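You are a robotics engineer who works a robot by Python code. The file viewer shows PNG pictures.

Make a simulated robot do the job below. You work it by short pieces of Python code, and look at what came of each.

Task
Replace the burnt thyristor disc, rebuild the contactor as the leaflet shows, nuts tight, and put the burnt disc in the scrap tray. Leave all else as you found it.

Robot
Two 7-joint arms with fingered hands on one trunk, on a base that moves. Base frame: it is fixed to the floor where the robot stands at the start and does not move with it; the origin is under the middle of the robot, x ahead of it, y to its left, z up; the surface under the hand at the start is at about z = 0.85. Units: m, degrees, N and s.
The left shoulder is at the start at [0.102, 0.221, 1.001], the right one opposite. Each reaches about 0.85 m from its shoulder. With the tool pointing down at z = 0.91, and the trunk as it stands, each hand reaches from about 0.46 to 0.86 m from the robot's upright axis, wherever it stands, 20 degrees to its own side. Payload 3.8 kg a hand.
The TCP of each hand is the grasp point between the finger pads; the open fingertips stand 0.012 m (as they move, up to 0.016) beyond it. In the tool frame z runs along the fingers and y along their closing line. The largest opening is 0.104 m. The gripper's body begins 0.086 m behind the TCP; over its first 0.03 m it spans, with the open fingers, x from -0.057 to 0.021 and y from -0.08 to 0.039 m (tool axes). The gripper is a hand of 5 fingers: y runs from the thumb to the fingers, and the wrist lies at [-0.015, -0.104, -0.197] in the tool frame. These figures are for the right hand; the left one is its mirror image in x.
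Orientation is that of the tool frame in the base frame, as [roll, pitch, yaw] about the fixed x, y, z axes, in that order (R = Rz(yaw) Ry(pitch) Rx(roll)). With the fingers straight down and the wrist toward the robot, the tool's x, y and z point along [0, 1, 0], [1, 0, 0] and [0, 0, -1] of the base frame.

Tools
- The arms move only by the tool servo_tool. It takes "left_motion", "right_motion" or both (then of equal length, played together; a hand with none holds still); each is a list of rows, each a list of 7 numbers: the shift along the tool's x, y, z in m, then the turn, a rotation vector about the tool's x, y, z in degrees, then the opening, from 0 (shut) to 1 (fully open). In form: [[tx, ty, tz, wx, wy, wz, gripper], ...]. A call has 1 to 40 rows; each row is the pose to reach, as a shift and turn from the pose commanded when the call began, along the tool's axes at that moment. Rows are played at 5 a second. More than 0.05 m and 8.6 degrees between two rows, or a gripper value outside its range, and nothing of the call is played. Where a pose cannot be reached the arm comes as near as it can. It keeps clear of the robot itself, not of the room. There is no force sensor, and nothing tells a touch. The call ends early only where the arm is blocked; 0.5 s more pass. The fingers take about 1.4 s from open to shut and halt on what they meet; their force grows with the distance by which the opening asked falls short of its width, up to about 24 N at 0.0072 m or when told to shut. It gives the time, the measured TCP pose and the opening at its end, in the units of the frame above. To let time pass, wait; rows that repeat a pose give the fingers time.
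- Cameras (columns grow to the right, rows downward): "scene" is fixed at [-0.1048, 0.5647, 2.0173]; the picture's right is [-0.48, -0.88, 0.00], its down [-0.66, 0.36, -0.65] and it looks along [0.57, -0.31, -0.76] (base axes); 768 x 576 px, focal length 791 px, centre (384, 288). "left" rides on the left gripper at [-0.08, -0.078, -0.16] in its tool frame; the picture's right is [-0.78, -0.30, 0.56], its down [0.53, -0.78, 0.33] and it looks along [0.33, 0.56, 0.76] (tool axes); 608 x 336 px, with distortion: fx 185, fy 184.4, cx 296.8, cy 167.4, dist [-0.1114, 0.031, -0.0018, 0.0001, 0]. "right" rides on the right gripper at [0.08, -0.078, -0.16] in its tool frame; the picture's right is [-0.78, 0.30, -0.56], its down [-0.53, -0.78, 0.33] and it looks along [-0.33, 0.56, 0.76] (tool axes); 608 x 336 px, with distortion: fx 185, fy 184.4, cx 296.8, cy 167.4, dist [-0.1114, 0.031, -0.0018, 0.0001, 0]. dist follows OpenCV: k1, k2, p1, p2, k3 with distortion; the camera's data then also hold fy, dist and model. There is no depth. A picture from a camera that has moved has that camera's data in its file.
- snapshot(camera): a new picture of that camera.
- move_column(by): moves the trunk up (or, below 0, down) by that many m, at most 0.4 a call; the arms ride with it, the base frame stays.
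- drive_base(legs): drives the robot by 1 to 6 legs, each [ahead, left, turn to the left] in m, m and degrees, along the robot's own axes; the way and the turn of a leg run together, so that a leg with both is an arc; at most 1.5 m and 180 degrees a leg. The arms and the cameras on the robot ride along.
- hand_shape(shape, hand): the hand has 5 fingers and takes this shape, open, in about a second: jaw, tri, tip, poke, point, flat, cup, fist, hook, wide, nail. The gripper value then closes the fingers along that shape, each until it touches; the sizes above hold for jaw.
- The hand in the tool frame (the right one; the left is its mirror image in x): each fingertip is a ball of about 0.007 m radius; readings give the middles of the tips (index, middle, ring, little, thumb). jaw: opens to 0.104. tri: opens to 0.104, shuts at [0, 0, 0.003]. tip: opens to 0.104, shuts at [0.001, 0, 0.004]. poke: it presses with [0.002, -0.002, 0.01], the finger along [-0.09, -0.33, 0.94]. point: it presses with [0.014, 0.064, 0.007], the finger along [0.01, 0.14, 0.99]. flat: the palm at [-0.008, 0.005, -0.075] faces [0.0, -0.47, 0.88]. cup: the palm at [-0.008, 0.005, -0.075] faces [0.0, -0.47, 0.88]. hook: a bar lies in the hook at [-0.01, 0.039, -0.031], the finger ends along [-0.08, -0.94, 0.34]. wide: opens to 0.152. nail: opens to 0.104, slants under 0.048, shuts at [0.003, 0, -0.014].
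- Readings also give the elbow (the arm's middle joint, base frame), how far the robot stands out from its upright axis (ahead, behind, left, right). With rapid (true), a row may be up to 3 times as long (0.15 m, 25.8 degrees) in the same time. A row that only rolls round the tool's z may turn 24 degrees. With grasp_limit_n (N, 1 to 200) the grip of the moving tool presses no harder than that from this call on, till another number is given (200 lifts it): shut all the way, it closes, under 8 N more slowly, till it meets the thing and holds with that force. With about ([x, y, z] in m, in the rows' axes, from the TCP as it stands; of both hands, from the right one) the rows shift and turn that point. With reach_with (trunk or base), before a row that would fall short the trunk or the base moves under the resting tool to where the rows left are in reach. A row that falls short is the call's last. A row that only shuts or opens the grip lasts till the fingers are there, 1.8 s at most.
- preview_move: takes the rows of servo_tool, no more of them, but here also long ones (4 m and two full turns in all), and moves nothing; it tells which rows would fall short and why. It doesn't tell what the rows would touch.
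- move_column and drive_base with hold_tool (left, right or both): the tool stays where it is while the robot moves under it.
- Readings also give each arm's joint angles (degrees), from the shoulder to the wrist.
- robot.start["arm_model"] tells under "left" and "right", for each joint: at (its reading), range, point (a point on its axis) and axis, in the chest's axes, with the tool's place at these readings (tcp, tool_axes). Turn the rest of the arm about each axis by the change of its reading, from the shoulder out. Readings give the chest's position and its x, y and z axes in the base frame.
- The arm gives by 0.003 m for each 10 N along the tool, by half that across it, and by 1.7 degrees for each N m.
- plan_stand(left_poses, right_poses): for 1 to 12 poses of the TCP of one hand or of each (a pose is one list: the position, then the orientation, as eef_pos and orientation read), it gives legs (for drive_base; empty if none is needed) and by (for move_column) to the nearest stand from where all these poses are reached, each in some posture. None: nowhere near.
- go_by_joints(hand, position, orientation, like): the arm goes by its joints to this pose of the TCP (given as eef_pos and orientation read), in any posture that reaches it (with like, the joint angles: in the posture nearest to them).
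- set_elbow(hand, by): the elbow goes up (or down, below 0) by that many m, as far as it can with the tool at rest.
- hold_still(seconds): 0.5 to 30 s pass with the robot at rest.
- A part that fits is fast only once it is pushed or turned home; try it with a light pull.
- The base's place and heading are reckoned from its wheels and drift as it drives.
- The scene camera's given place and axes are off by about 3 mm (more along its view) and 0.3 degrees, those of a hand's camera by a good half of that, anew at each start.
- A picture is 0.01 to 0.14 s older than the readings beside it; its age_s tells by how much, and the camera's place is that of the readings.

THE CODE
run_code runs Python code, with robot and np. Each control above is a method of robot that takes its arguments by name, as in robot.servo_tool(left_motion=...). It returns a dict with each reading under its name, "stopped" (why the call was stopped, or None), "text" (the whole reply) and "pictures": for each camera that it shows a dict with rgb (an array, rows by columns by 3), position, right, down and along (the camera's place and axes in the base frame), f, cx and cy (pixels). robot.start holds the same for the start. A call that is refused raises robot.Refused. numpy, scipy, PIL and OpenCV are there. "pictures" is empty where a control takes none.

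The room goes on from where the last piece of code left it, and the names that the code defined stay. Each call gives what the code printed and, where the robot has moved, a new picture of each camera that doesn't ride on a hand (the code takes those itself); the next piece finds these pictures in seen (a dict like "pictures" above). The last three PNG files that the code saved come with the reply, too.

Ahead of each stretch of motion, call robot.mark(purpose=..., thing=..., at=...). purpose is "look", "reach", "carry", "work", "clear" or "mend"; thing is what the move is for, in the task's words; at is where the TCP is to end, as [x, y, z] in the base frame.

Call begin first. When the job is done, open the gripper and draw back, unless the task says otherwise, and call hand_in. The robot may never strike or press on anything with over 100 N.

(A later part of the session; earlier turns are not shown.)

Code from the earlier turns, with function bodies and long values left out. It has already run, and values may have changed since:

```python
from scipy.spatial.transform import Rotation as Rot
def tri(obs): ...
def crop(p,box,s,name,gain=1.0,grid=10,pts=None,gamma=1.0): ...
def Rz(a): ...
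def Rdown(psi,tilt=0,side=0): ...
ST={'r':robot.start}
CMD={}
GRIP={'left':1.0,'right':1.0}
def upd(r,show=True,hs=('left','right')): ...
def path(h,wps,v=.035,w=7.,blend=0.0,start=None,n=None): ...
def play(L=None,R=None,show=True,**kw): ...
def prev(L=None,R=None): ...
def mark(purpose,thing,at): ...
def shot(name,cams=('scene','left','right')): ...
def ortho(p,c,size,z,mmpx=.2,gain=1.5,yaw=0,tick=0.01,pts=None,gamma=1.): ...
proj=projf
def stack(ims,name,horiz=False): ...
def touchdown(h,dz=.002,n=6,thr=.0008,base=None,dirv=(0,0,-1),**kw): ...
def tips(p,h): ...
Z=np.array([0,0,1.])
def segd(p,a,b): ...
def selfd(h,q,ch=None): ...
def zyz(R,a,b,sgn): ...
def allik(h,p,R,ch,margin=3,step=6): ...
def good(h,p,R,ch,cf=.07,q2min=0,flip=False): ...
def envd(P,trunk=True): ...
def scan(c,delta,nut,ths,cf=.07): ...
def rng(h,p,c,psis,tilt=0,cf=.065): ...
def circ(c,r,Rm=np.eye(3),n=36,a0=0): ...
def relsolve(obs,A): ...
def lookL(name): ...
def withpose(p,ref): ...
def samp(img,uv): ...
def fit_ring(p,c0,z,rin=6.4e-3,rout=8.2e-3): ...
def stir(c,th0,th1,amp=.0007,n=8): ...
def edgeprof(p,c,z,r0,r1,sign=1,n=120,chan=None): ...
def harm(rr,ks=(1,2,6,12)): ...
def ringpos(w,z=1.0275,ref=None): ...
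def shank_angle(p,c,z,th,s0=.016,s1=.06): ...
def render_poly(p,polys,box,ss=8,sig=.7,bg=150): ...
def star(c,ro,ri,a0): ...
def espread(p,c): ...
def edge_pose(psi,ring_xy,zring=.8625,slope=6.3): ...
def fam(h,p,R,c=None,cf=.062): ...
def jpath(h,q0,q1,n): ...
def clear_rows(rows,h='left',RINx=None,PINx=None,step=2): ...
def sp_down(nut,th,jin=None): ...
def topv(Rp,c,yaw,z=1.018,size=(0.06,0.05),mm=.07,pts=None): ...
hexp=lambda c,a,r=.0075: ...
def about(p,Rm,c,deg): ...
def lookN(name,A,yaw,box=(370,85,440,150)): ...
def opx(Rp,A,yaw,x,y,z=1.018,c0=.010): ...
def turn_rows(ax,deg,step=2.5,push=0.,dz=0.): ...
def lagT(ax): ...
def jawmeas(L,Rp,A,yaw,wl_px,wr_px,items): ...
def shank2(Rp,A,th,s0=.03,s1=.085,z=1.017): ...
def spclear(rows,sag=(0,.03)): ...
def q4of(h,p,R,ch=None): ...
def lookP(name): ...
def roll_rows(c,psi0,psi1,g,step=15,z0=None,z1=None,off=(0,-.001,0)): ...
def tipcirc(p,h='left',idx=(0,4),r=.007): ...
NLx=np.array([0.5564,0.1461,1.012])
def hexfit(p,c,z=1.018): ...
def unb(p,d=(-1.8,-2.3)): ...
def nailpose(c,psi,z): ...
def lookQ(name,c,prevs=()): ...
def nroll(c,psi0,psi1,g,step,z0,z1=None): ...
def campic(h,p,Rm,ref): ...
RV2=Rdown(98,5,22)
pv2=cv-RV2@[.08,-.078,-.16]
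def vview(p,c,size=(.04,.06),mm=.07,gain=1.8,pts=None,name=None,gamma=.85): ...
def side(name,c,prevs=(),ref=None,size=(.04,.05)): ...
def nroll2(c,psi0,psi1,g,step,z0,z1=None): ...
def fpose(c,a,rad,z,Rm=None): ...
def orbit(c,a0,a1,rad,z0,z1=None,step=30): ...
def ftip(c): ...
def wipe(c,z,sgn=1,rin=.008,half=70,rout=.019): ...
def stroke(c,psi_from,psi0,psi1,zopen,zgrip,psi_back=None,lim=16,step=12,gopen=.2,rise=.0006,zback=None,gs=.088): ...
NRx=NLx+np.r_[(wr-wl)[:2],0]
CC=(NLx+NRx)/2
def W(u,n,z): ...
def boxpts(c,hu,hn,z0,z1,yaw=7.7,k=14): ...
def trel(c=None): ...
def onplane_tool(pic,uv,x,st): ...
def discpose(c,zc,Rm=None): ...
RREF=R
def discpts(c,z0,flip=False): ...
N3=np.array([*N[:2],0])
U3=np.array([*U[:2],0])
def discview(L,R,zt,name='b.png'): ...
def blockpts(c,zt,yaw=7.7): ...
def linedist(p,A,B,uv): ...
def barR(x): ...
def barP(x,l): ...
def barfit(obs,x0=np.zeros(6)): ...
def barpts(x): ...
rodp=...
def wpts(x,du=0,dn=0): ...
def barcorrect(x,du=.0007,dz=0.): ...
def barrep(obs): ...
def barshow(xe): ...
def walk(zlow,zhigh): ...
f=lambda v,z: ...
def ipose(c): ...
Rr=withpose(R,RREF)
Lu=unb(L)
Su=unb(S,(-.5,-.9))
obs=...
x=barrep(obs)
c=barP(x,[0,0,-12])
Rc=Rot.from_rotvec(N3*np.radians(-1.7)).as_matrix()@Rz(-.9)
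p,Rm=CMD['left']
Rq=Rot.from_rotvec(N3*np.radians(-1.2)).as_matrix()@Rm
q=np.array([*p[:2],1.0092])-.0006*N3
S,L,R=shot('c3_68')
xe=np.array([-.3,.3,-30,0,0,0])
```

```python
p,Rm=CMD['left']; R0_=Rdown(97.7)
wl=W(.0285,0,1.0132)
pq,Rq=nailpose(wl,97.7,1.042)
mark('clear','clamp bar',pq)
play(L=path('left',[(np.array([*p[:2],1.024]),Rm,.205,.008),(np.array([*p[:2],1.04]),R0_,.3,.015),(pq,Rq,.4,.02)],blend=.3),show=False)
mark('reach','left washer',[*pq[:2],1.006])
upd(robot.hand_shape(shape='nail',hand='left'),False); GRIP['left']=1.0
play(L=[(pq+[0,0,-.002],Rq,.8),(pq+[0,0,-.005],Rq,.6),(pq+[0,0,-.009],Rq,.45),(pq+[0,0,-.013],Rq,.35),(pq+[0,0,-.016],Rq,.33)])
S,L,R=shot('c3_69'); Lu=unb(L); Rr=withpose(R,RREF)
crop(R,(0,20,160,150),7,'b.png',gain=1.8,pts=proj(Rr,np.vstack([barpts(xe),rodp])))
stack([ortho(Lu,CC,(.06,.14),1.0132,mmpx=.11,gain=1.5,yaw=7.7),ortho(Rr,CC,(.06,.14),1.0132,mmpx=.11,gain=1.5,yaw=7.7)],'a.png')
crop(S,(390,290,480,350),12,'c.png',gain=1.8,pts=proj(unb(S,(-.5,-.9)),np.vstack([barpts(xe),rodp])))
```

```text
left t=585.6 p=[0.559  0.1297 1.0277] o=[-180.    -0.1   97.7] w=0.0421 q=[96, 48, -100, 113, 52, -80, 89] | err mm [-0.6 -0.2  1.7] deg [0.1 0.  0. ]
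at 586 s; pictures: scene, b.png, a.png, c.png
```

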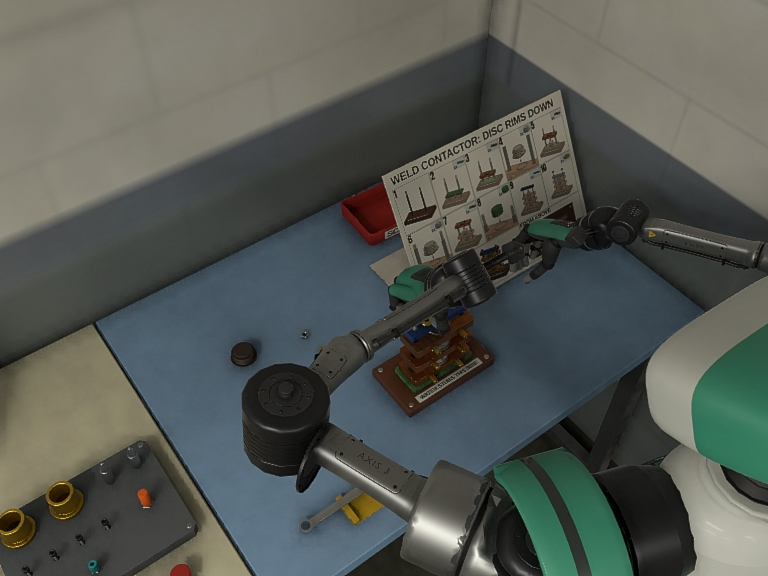

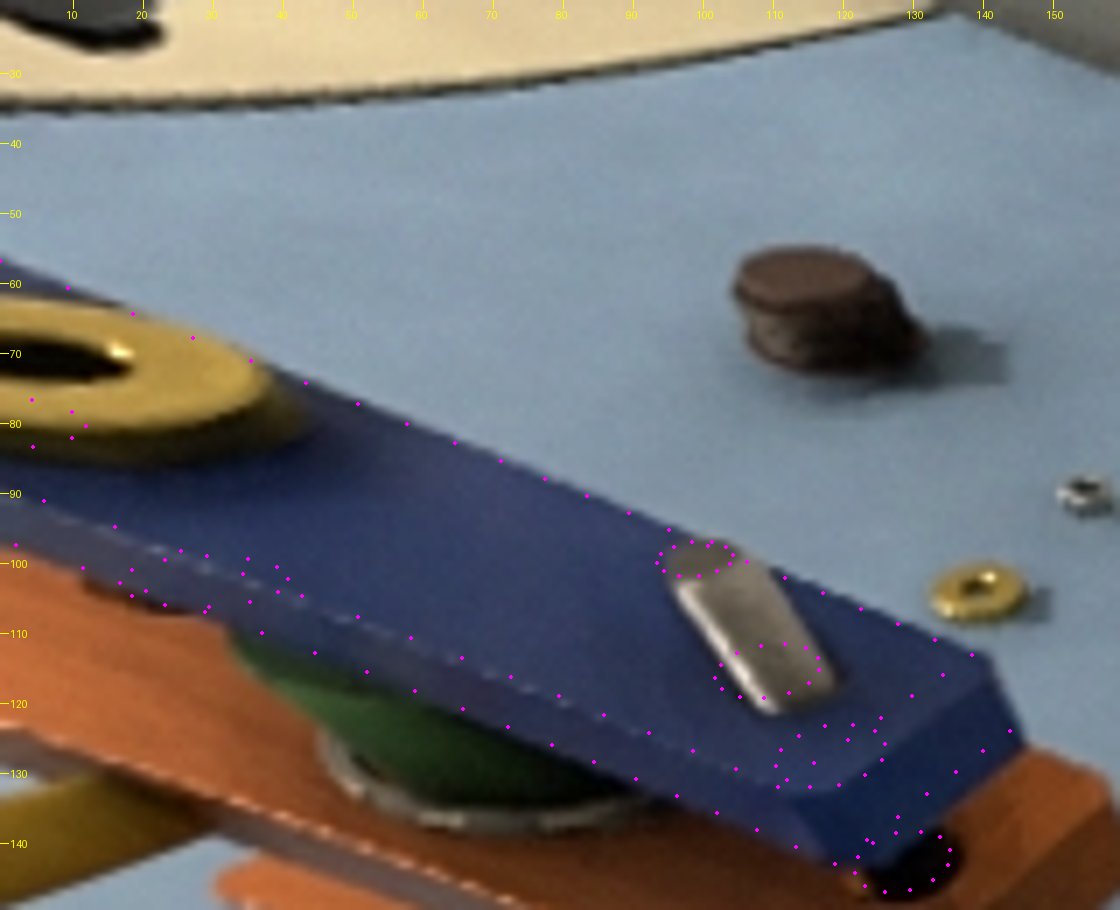

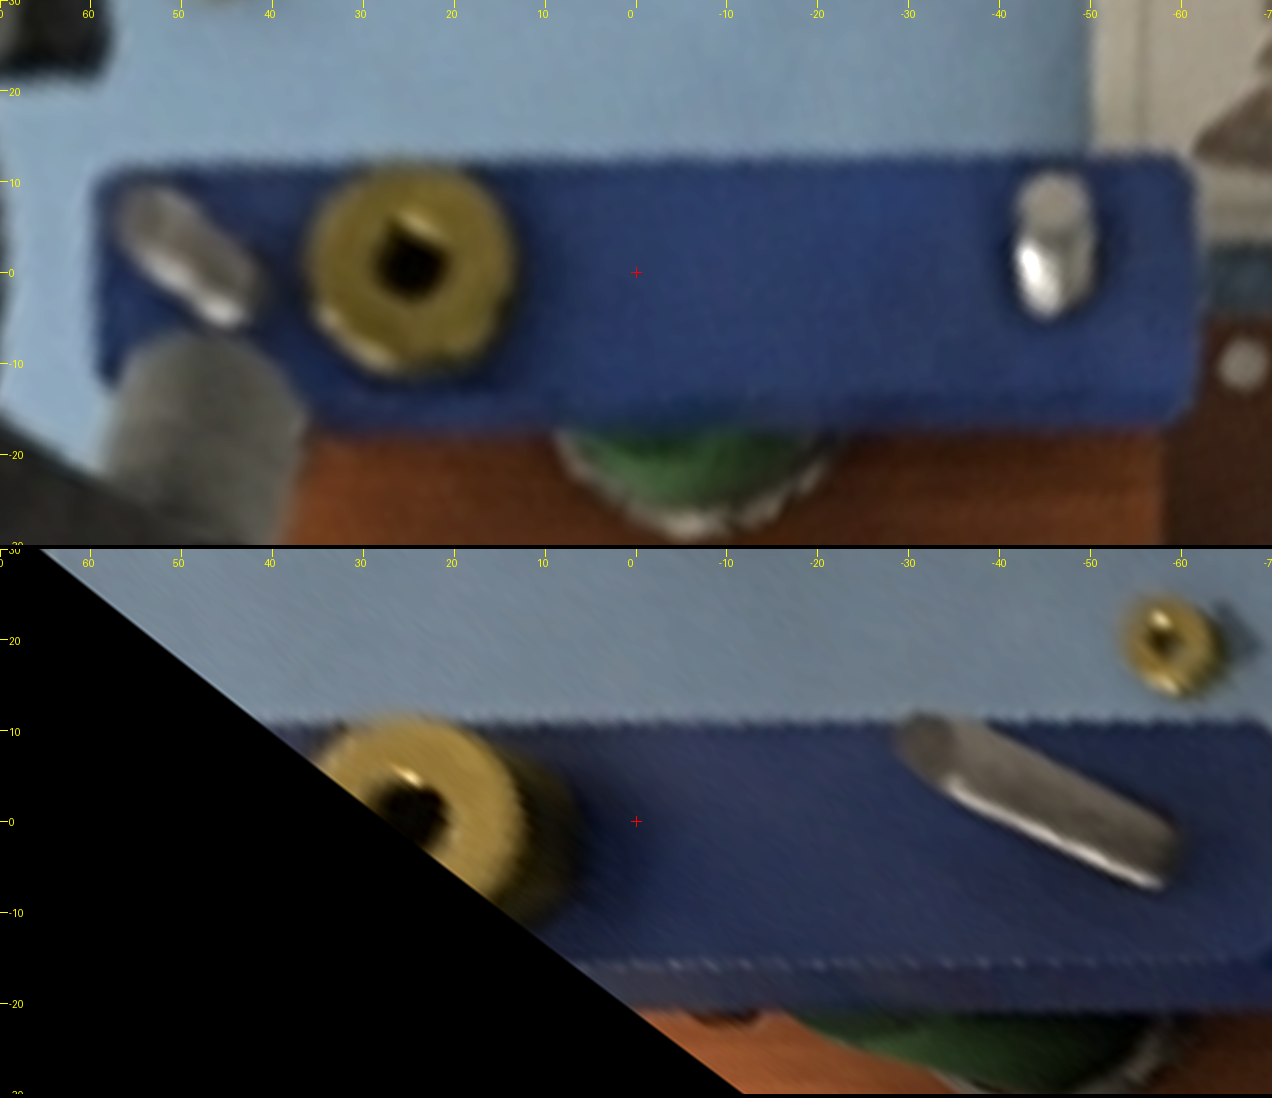

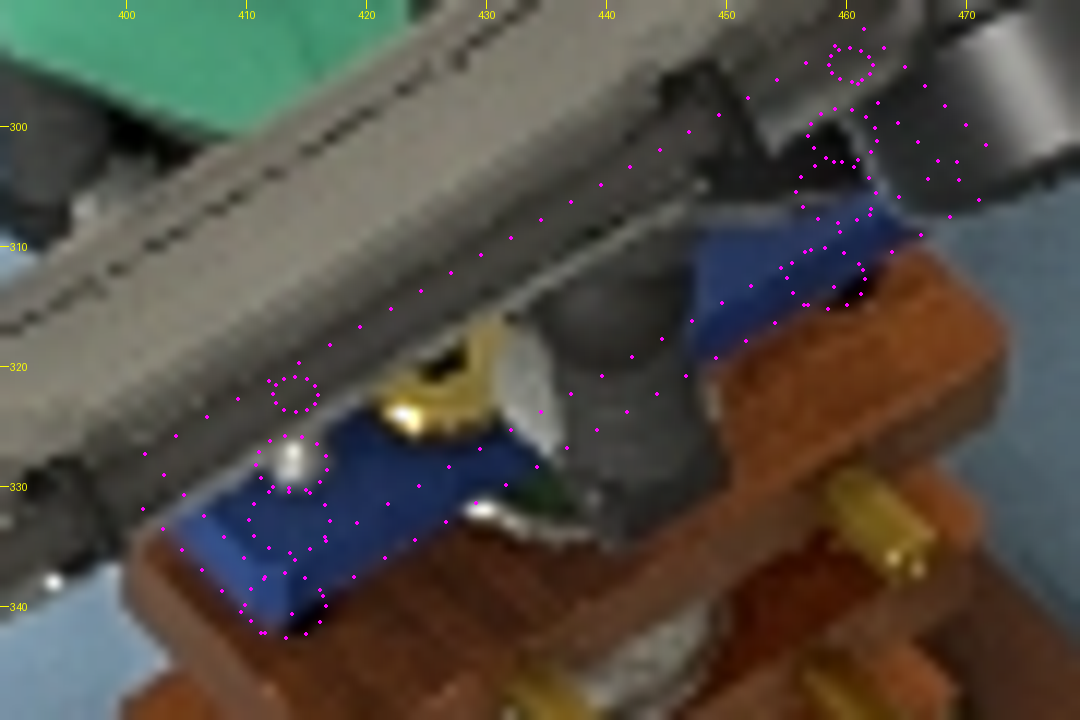

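```python
camR=lambda p,Rm:p+Rm@[.08,-.078,-.16]; camL=lambda p,Rm:p+Rm@[-.08,-.078,-.16]
for nm in('pv2','pv3','pv4','pv5'):
    P=globals()[nm]; pic=campic('right',P,RV2,RREF)
    print(nm,P,camR(P,RV2).round(3),'stud L px',proj(pic,[*NLx[:2],1.02]).round(0),'stud R px',proj(pic,[*NRx[:2],1.02]).round(0))
    for c,lab in((NLx,'L'),(NRx,'R')):
        print('   ',lab,[(ps,round(np.linalg.norm(camL(*nailpose(c,ps,1.01))-camR(P,RV2))*1e3)) for ps in(30,60,75,90,105,120,150,180)])
```

```text
pv2 [ 0.6043 -0.0761  0.9592] [ 0.51  -0.075  1.13 ] stud L px [[19. 69.]] stud R px [[145. 120.]]
    L [(30, 259), (60, 206), (75, 178), (90, 153), (105, 133), (120, 124), (150, 144), (180, 194)]
    R [(30, 165), (60, 115), (75, 89), (90, 66), (105, 51), (120, 55), (150, 98), (180, 150)]
pv3 [ 0.6173 -0.1716  0.9562] [ 0.523 -0.17   1.127] stud L px [[-391.  -91.]] stud R px [[13. 64.]]
    L [(30, 355), (60, 300), (75, 273), (90, 247), (105, 228), (120, 216), (150, 224), (180, 267)]
    R [(30, 260), (60, 206), (75, 179), (90, 154), (105, 134), (120, 125), (150, 144), (180, 194)]
pv4 [ 0.6083 -0.0881  0.9562] [ 0.514 -0.087  1.127] stud L px [[-21.  54.]] stud R px [[127. 113.]]
    L [(30, 272), (60, 219), (75, 191), (90, 166), (105, 146), (120, 136), (150, 152), (180, 201)]
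    R [(30, 178), (60, 128), (75, 102), (90, 78), (105, 61), (120, 60), (150, 99), (180, 152)]
pv5 [ 0.6113 -0.1101  0.9562] [ 0.517 -0.109  1.127] stud L px [[-84.  30.]] stud R px [[101. 102.]]
    L [(30, 294), (60, 240), (75, 213), (90, 187), (105, 167), (120, 157), (150, 170), (180, 217)]
    R [(30, 200), (60, 148), (75, 121), (90, 97), (105, 78), (120, 74), (150, 106), (180, 159)]
at 586 s; pictures: none, as the robot has not moved
```

```python
wl=W(.025,.0006,1.0132)
pq,Rq=nailpose(wl,150,1.0052)
rows=path('left',[(pq+[0,0,.017],Rq,.32,.01),(pq+[0,0,.002],Rq,.31,.005)],w=8,blend=.3)
rr=path('right',[(pv2,RV2,.15)],v=.008)
t=prev(L=rows,R=rr); print(t[:60])
play(L=rows,R=rr)
S,L,R=shot('c3_70'); RREF=R; Lu=unb(L)
T=tips(L,'left')[[0,4]]; print(((T-wl)@Rq*1e3).round(1))
stack([ortho(Lu,wl,(.06,.07),1.0132,mmpx=.08,gain=1.6,yaw=60,tick=.005),crop(L,(270,160,345,235),10,None,gain=1.6,pts=proj(Lu,tipcirc(L)))],'a.png',True)
vview(R,wl,size=(.05,.08),name='b.png')
```

```text
every row is in reach
left fingertips at the last pose, as n
left t=588.6 p=[0.5572 0.1242 1.0067] o=[-180.     0.   149.7] w=0.0335 q=[98, 29, -104, 93, 68, -104, 135] | err mm [-0.7 -1.5 -0.5] deg [-0.   0.  -0.3]
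right t=588.6 p=[ 0.6057 -0.0745  0.9601] o=[174.6 -21.9 100. ] w=0.0161 q=[78, 35, -89, 80, -103, 34, -146] | err mm [1.4 1.6 0.9] deg [-0. -0. -0.]
[[  1.5  23.8  -8. ]
 [  1.5 -25.6  -8.9]]
at 589 s; pictures: scene, a.png, b.png
```

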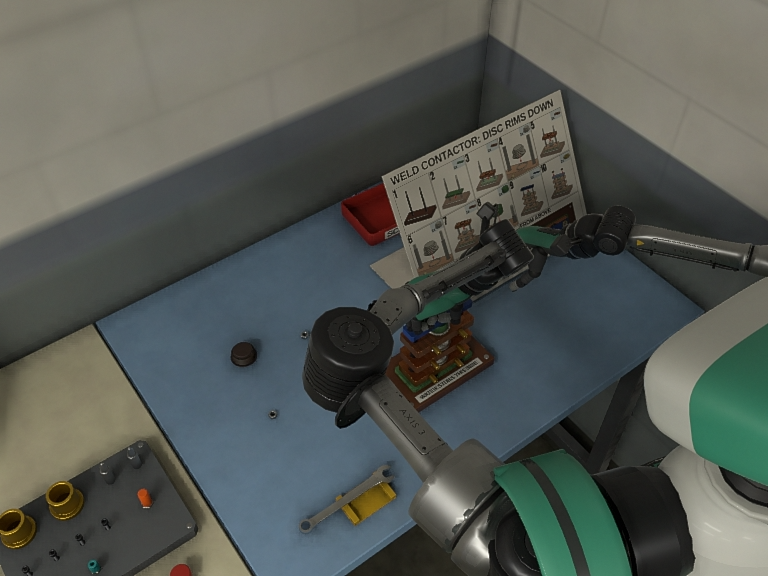

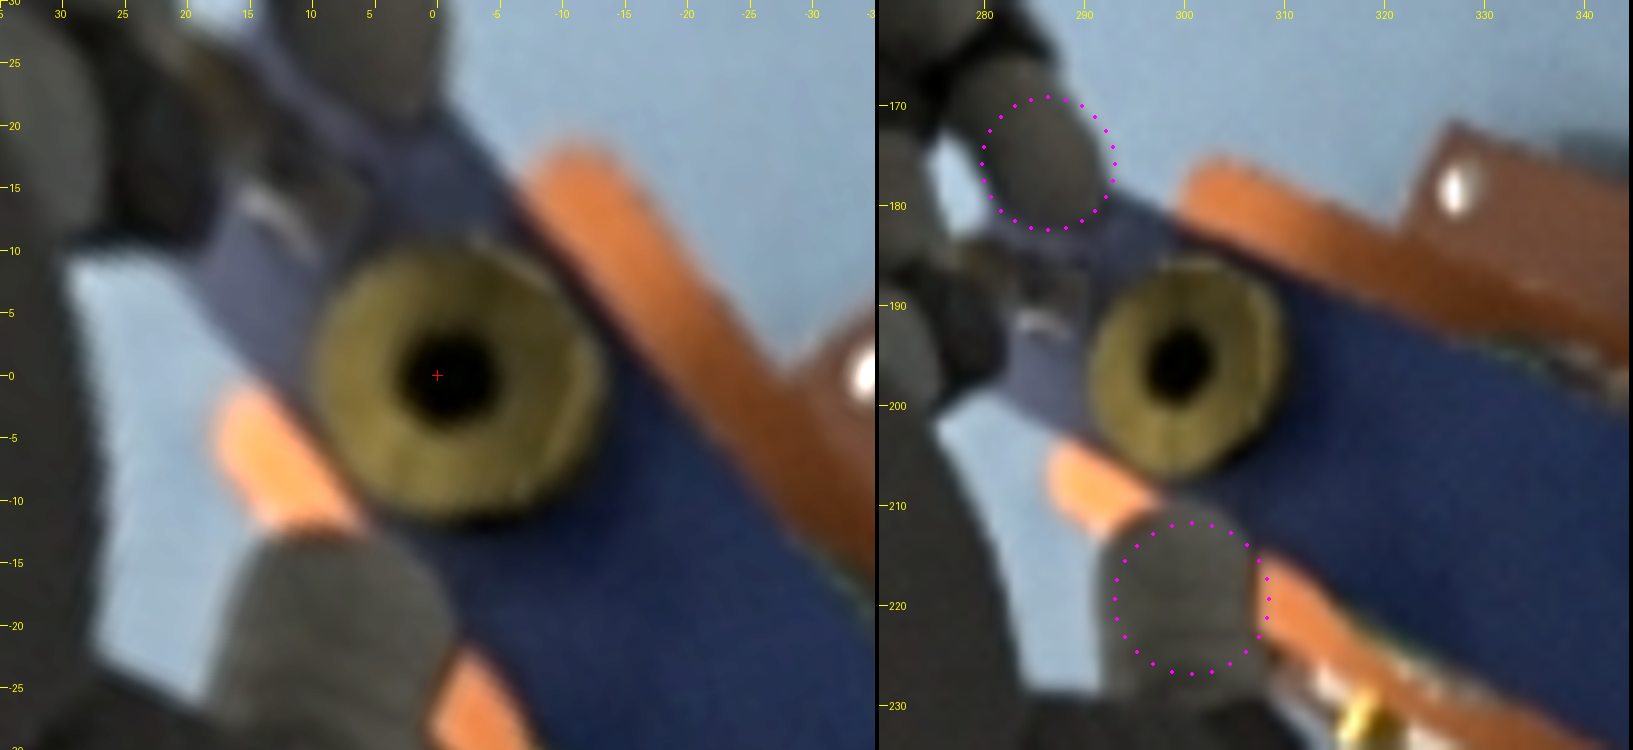

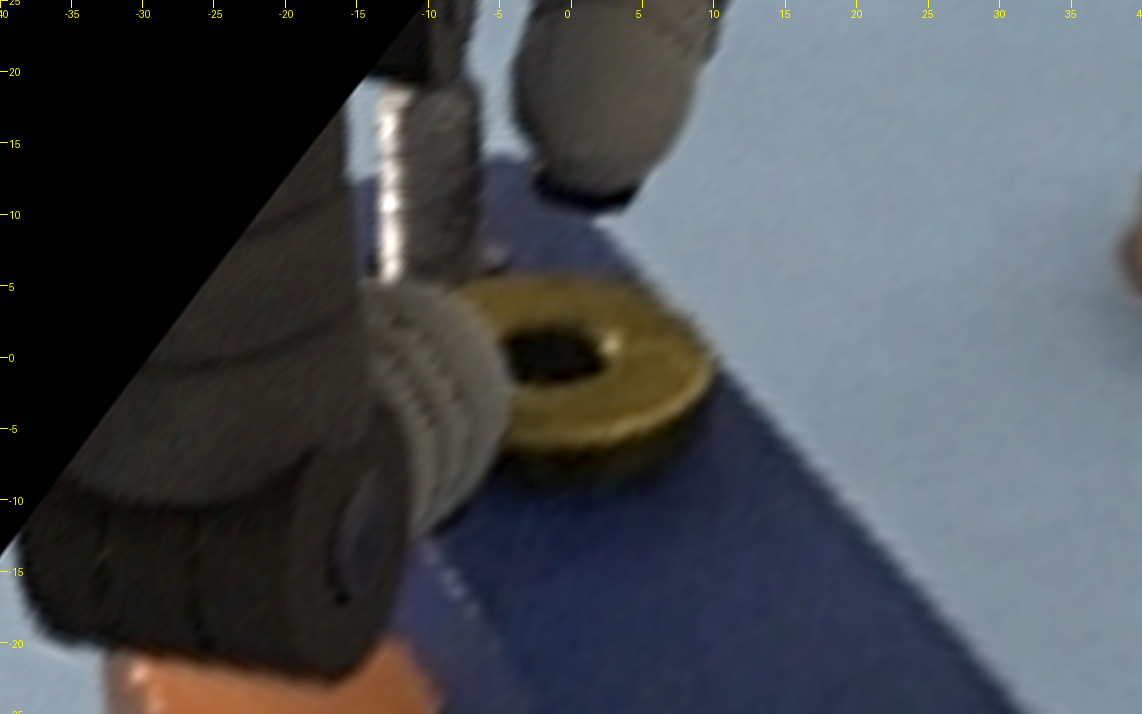

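```python
p=CMD['left'][0]-.002*Rq[:,0]+.0005*Rq[:,1]
play(L=[(p+[0,0,-.002],Rq,.31)])
print(touchdown('left',dz=.0012,n=4,thr=.0008,base=-.0003))
S,L,R=shot('c3_71'); Lu=unb(L)
T=tips(L,'left')[[0,4]]; print(((T-wl)@Rq*1e3).round(1))
stack([ortho(Lu,wl,(.06,.07),1.0132,mmpx=.08,gain=1.6,yaw=60,tick=.005),crop(L,(270,160,345,235),10,None,gain=1.6,pts=proj(Lu,tipcirc(L)))],'a.png',True)
vview(withpose(R,RREF),wl,size=(.05,.08),name='b.png')
```

```text
left t=589.1 p=[0.5595 0.1242 1.0036] o=[-180.     0.   149.7] w=0.0335 q=[98, 28, -104, 93, 68, -104, 134] | err mm [-0.4 -0.9 -1.6] deg [-0.   0.  -0.3]
cmd [0.5599 0.1251 1.004 ] meas [0.5604 0.1255 1.0049] lag mm 1.2 w 0.0335 [-0.0014  0.0244 -0.0145] [-0.0017 -0.025  -0.0154]
True
[[ -0.6  26.5  -6.2]
 [ -0.7 -22.9  -7.1]]
at 590 s; pictures: scene, a.png, b.png
```

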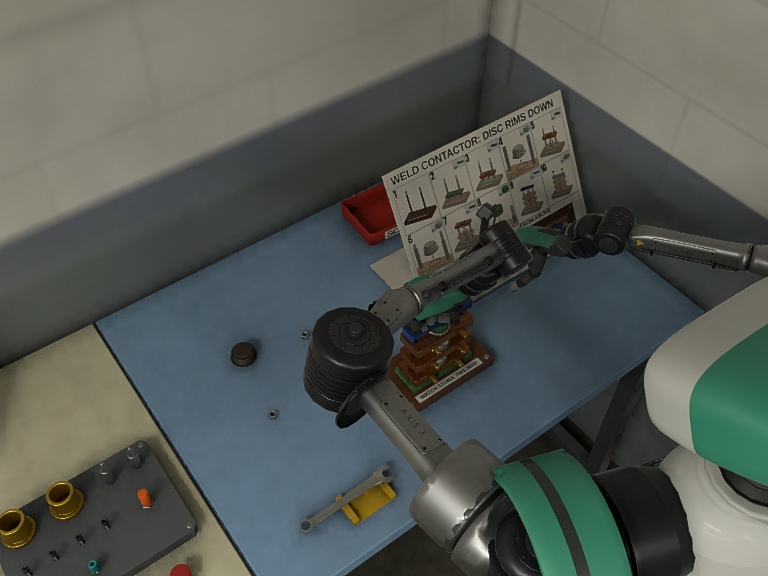

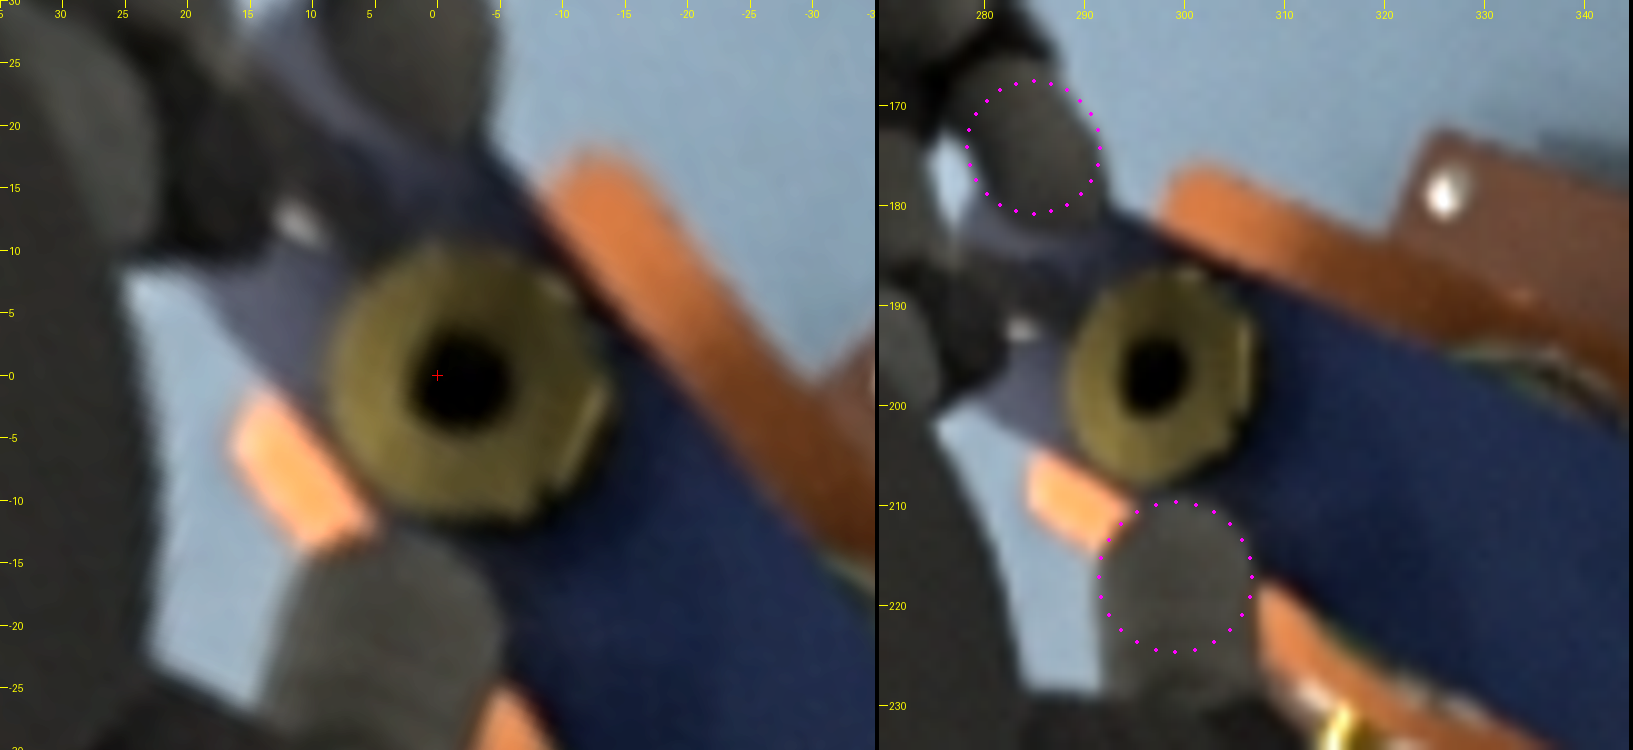

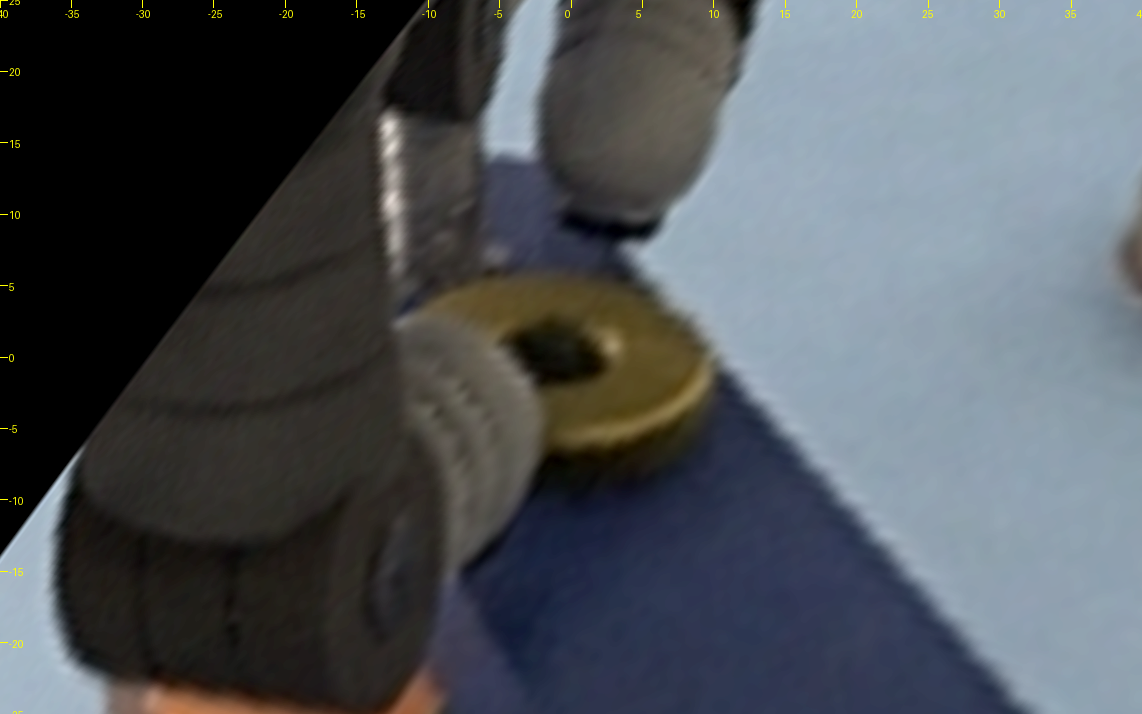

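```python
p=CMD['left'][0]+[0,0,-.0015]-.0005*Rq[:,0]
play(L=[(p,Rq,.31),(p,Rq,0.)],grasp_limit_n=5)
S,La,Ra=shot('c3_72'); print(np.array(ST['r']['left_fingertips'])[[0,4]].round(4).tolist())
play(L=[(p+[0,0,.004],Rq,0.),(p+[0,0,.011],Rq,0.),(p+[0,0,.018],Rq,0.)])
S,L,R=shot('c3_73'); print(np.array(ST['r']['left_fingertips'])[[0,4]].round(4).tolist())
stack([crop(La,(270,160,345,235),9,None,gain=1.6),crop(L,(270,160,345,235),9,None,gain=1.6)],'a.png',True)
stack([vview(withpose(r_,RREF),wl+[0,0,.008],size=(.05,.05)) for r_ in(Ra,R)],'b.png',True)
```

```text
left t=591.3 p=[0.5603 0.125  1.0036] o=[-180.     0.   149.7] w=0.0169 q=[98, 28, -104, 92, 68, -104, 134] | err mm [0.  0.1 1.1] deg [-0.   0.  -0.3]
[[-0.0035, 0.0148, -0.0138], [-0.0032, -0.0181, -0.0144]]
left t=592.5 p=[0.5594 0.1248 1.0202] o=[-180.     0.   149.7] w=0.0155 q=[99, 29, -103, 93, 69, -106, 134] | err mm [-0.9 -0.1 -0.3] deg [-0.   0.  -0.3]
[[-0.0031, 0.0149, -0.013], [-0.003, -0.0173, -0.0153]]
at 593 s; pictures: scene, a.png, b.png
```

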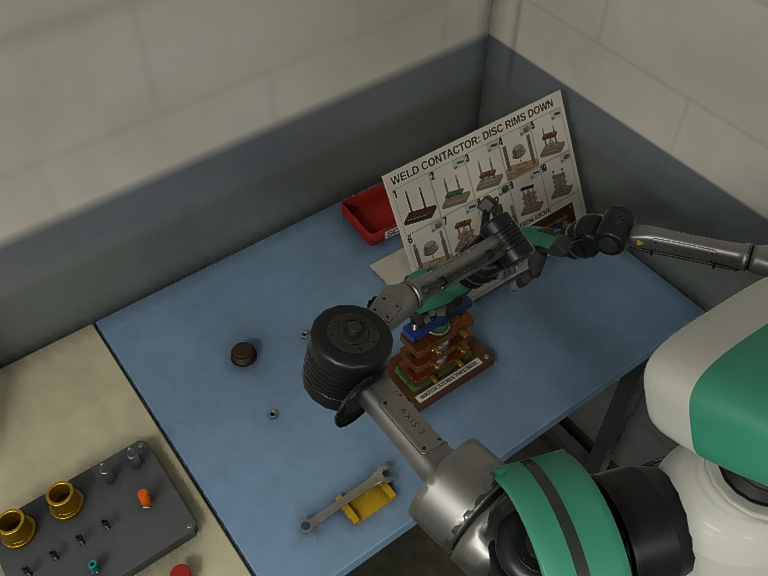

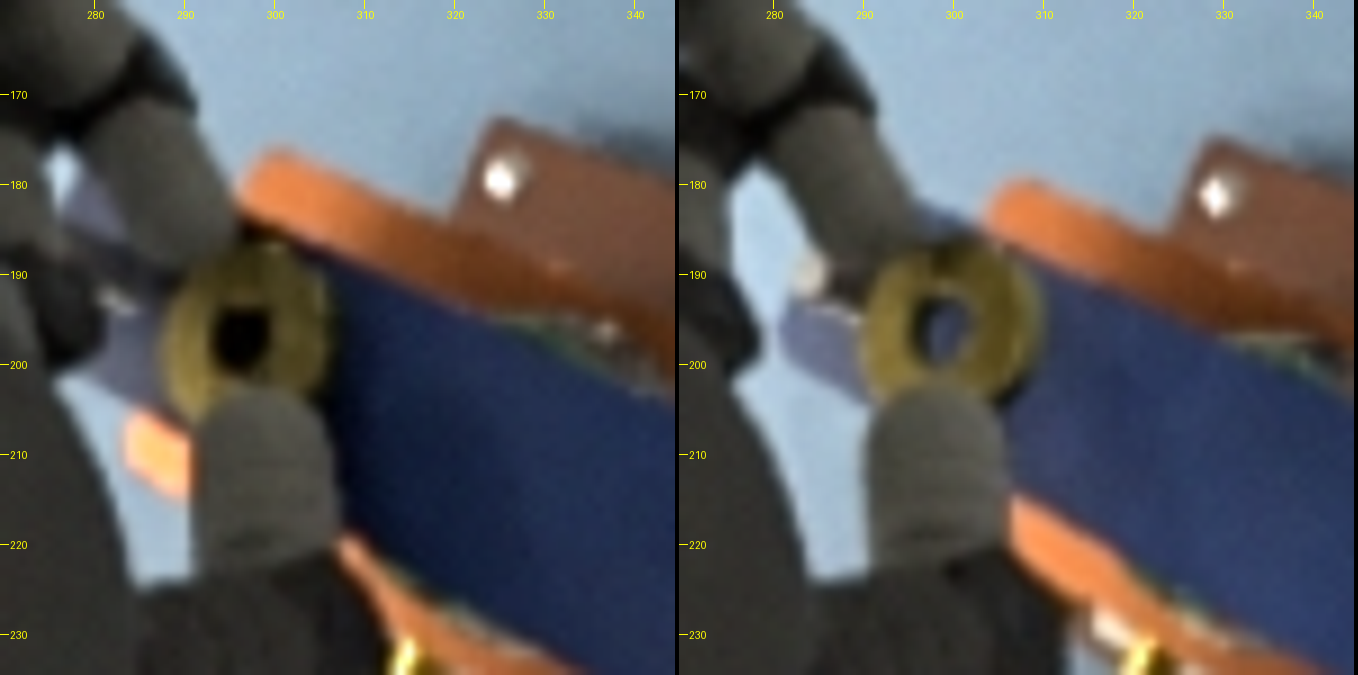

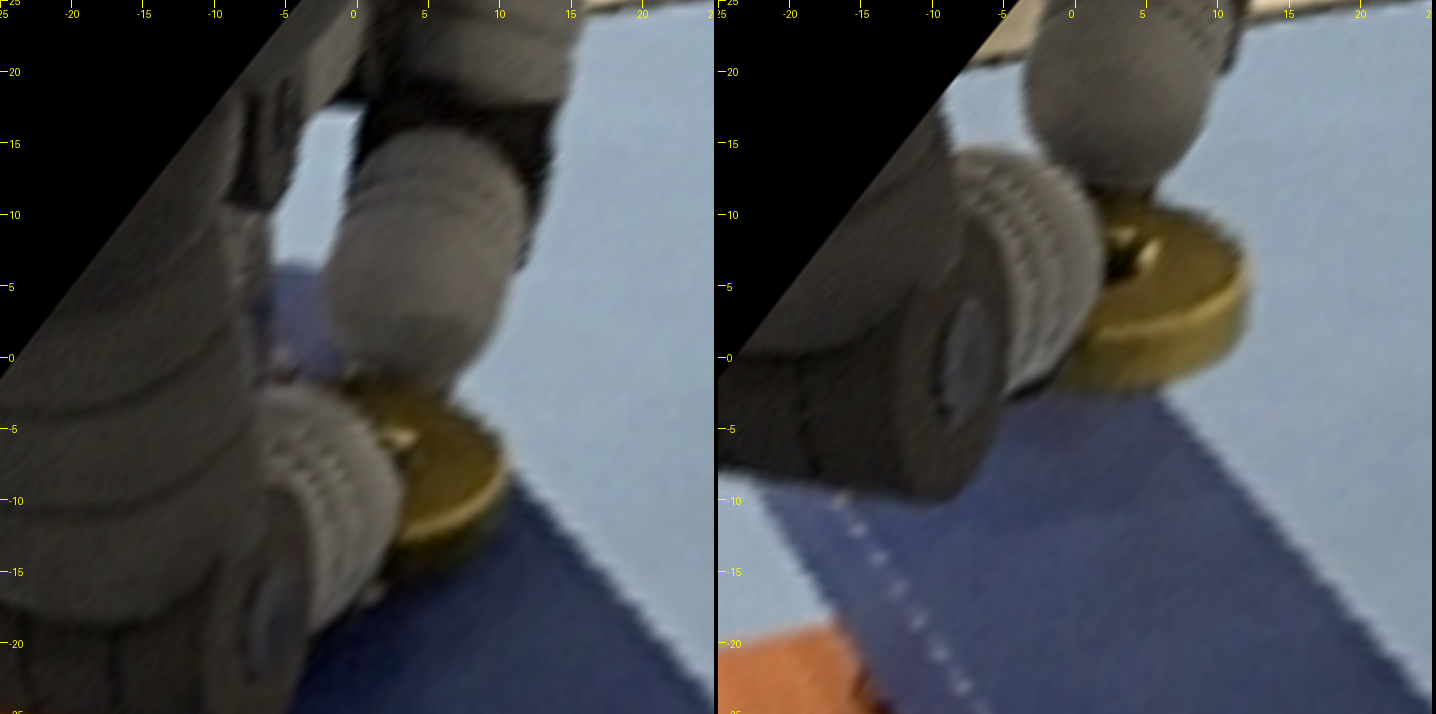

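```python
def vpx(p,c,h,v):
    c=np.array(c,float); a=c-p['position']; a/=np.linalg.norm(a); r_=np.cross(a,Z); r_/=np.linalg.norm(r_); u_=np.cross(r_,a)
    return proj(p,c+h/1e3*r_+v/1e3*u_)[0]
Rr=withpose(R,RREF); Lu=unb(L); TL=np.array([*NLx[:2],1.0245])
print('tip pred left',proj(Lu,TL))
X,e=tri([(Lu,(298.6,196.2)),(Rr,vpx(Rr,wl+[0,0,.008],1.3,7.2))]); print(X,e,(X-TL)@Rz(7.7)*1e3)
studp=np.vstack([circ(np.array([*NLx[:2],z]),r_,np.eye(3),16) for z,r_ in((1.0245,.003),(1.023,.004),(1.010,.004))])
wp=np.vstack([circ(X,.012,np.eye(3),30),circ(X,.0044,np.eye(3),14),circ(X-[0,0,.004],.012,np.eye(3),30)])
crop(L,(270,170,320,220),16,'a.png',gain=1.6,pts=proj(Lu,np.vstack([studp,wp])))
stack([vview(RREF,TL,size=(.05,.05),pts=studp),vview(Rr,X,size=(.05,.05),pts=wp)],'b.png',True)
```

```text
tip pred left [[282.9208 189.7241]]
[0.5616 0.1207 1.0299] [array([-0.8 ,  0.31]), array([2.36, 0.55])] [  1.7202 -25.8727   5.3532]
at 593 s; pictures: a.png, b.png
```

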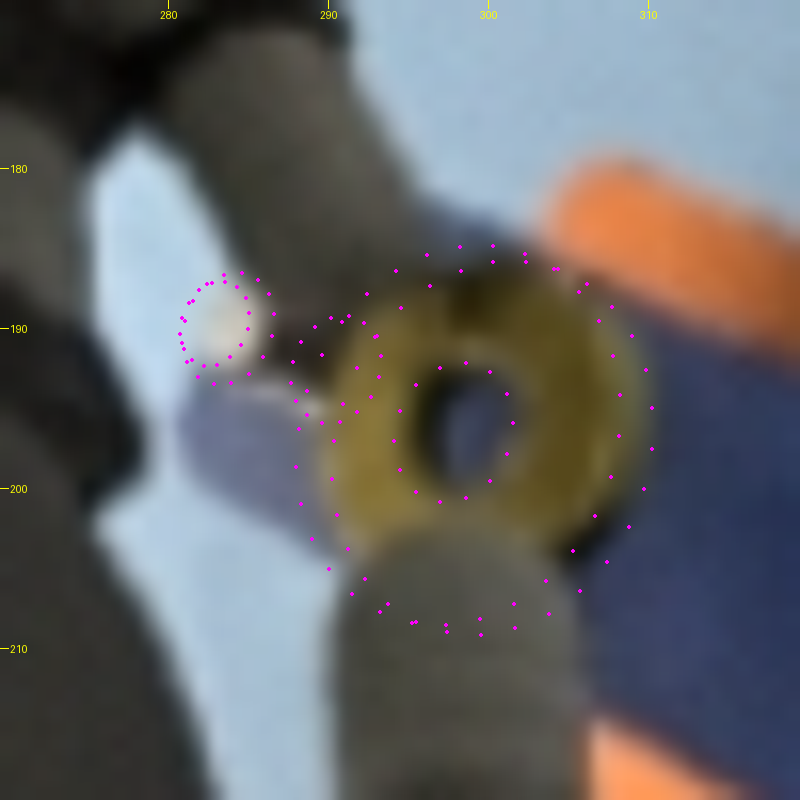

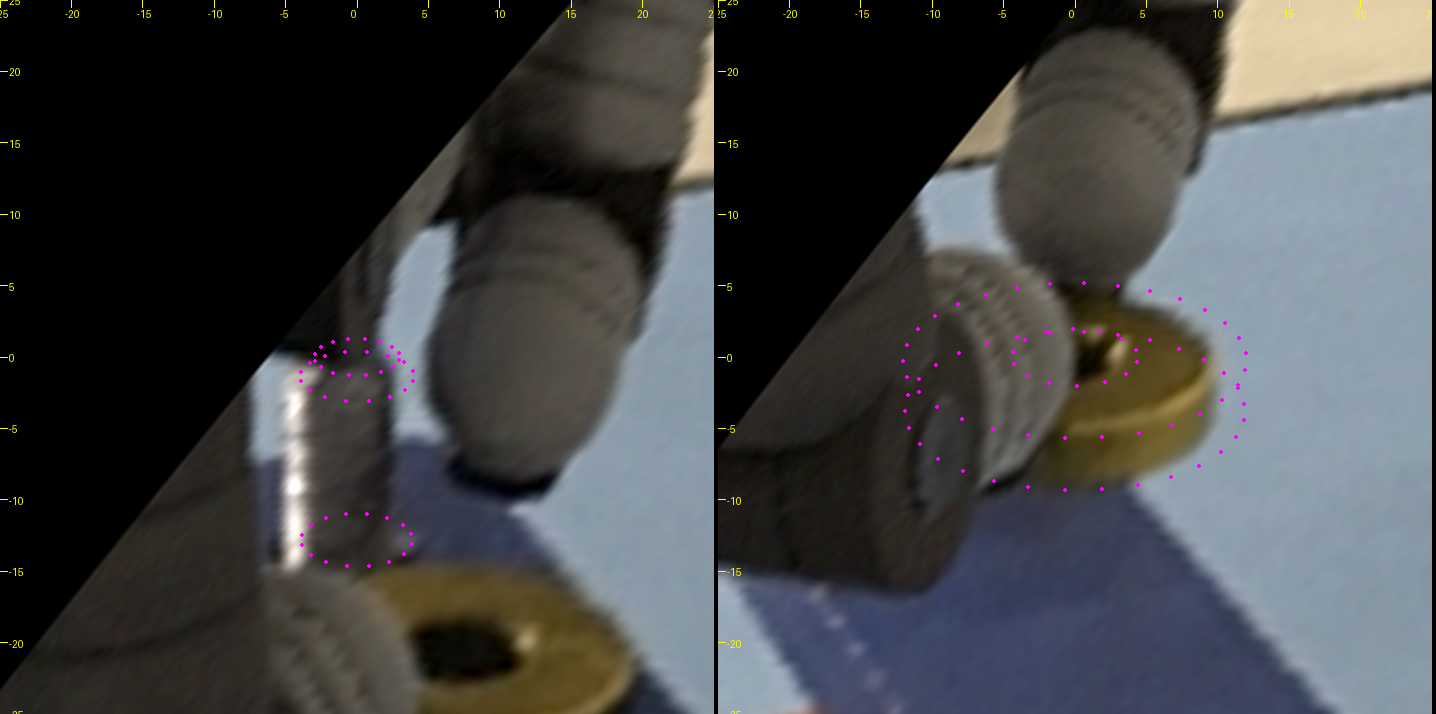

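```python
p=CMD['left'][0]; q=p-.0017*N3+.0262*U3
mark('carry','left washer',q+[0,0,-.012])
play(L=path('left',[((p+q)/2+[0,0,.002],Rq,0.),(q+[0,0,.0005],Rq,0.)],v=.009))
S,L,R=shot('c3_74'); print(np.array(ST['r']['left_fingertips'])[[0,4]].round(4).tolist())
Rr=withpose(R,RREF); Lu=unb(L)
def washshow(zt,T=TL,Ro=.011):
    wp=np.vstack([circ(np.array([*T[:2],zt]),Ro,np.eye(3),30),circ(np.array([*T[:2],zt]),.0044,np.eye(3),14)])
    studp=np.vstack([circ(np.array([*T[:2],z]),r_,np.eye(3),16) for z,r_ in((1.0245,.003),(1.010,.004))])
    stack([crop(L,(275,172,322,222),14,None,gain=1.6,pts=proj(unb(L),np.vstack([studp,wp]))),vview(withpose(R,RREF),T,size=(.05,.05),pts=np.vstack([studp,wp]))],'a.png',True)
washshow(1.0304)
```

```text
left t=593.7 p=[0.5543 0.1496 1.0205] o=[-179.9    0.   149.7] w=0.0138 q=[99, 34, -104, 98, 68, -106, 133] | err mm [-0.8 -1.  -0.5] deg [-0.1  0.1 -0.3]
[[-0.003, 0.014, -0.0127], [-0.003, -0.0173, -0.0153]]
at 594 s; pictures: scene, a.png
```

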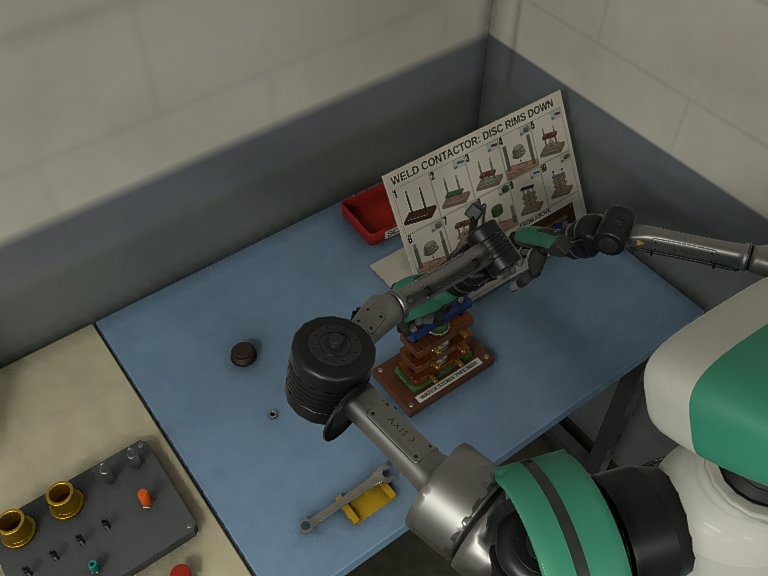

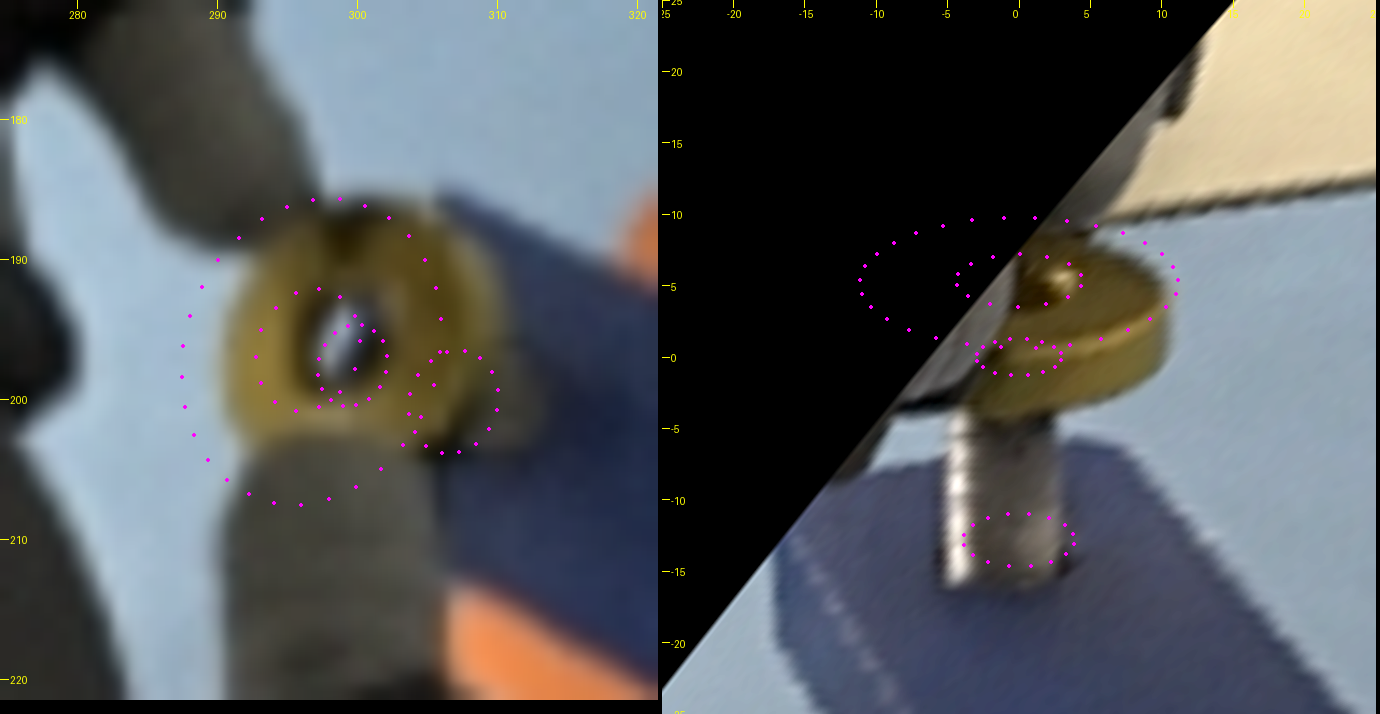

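```python
p=CMD['left'][0]-.0002*Rq[:,0]
play(L=[(p+[0,0,-.0025],Rq,0.),(p+[0,0,-.005],Rq,0.),(p+[0,0,-.008],Rq,0.)])
S,L,R=shot('c3_75'); print(np.array(ST['r']['left_fingertips'])[[0,4]].round(4).tolist())
washshow(1.0224)
```

```text
left t=594.8 p=[0.5525 0.1498 1.0142] o=[-180.     0.   149.7] w=0.0137 q=[98, 34, -104, 98, 67, -105, 134] | err mm [-2.8 -0.7  1.2] deg [-0.   0.  -0.3]
[[-0.003, 0.0141, -0.0118], [-0.0032, -0.0166, -0.014]]
at 595 s; pictures: scene, a.png
```

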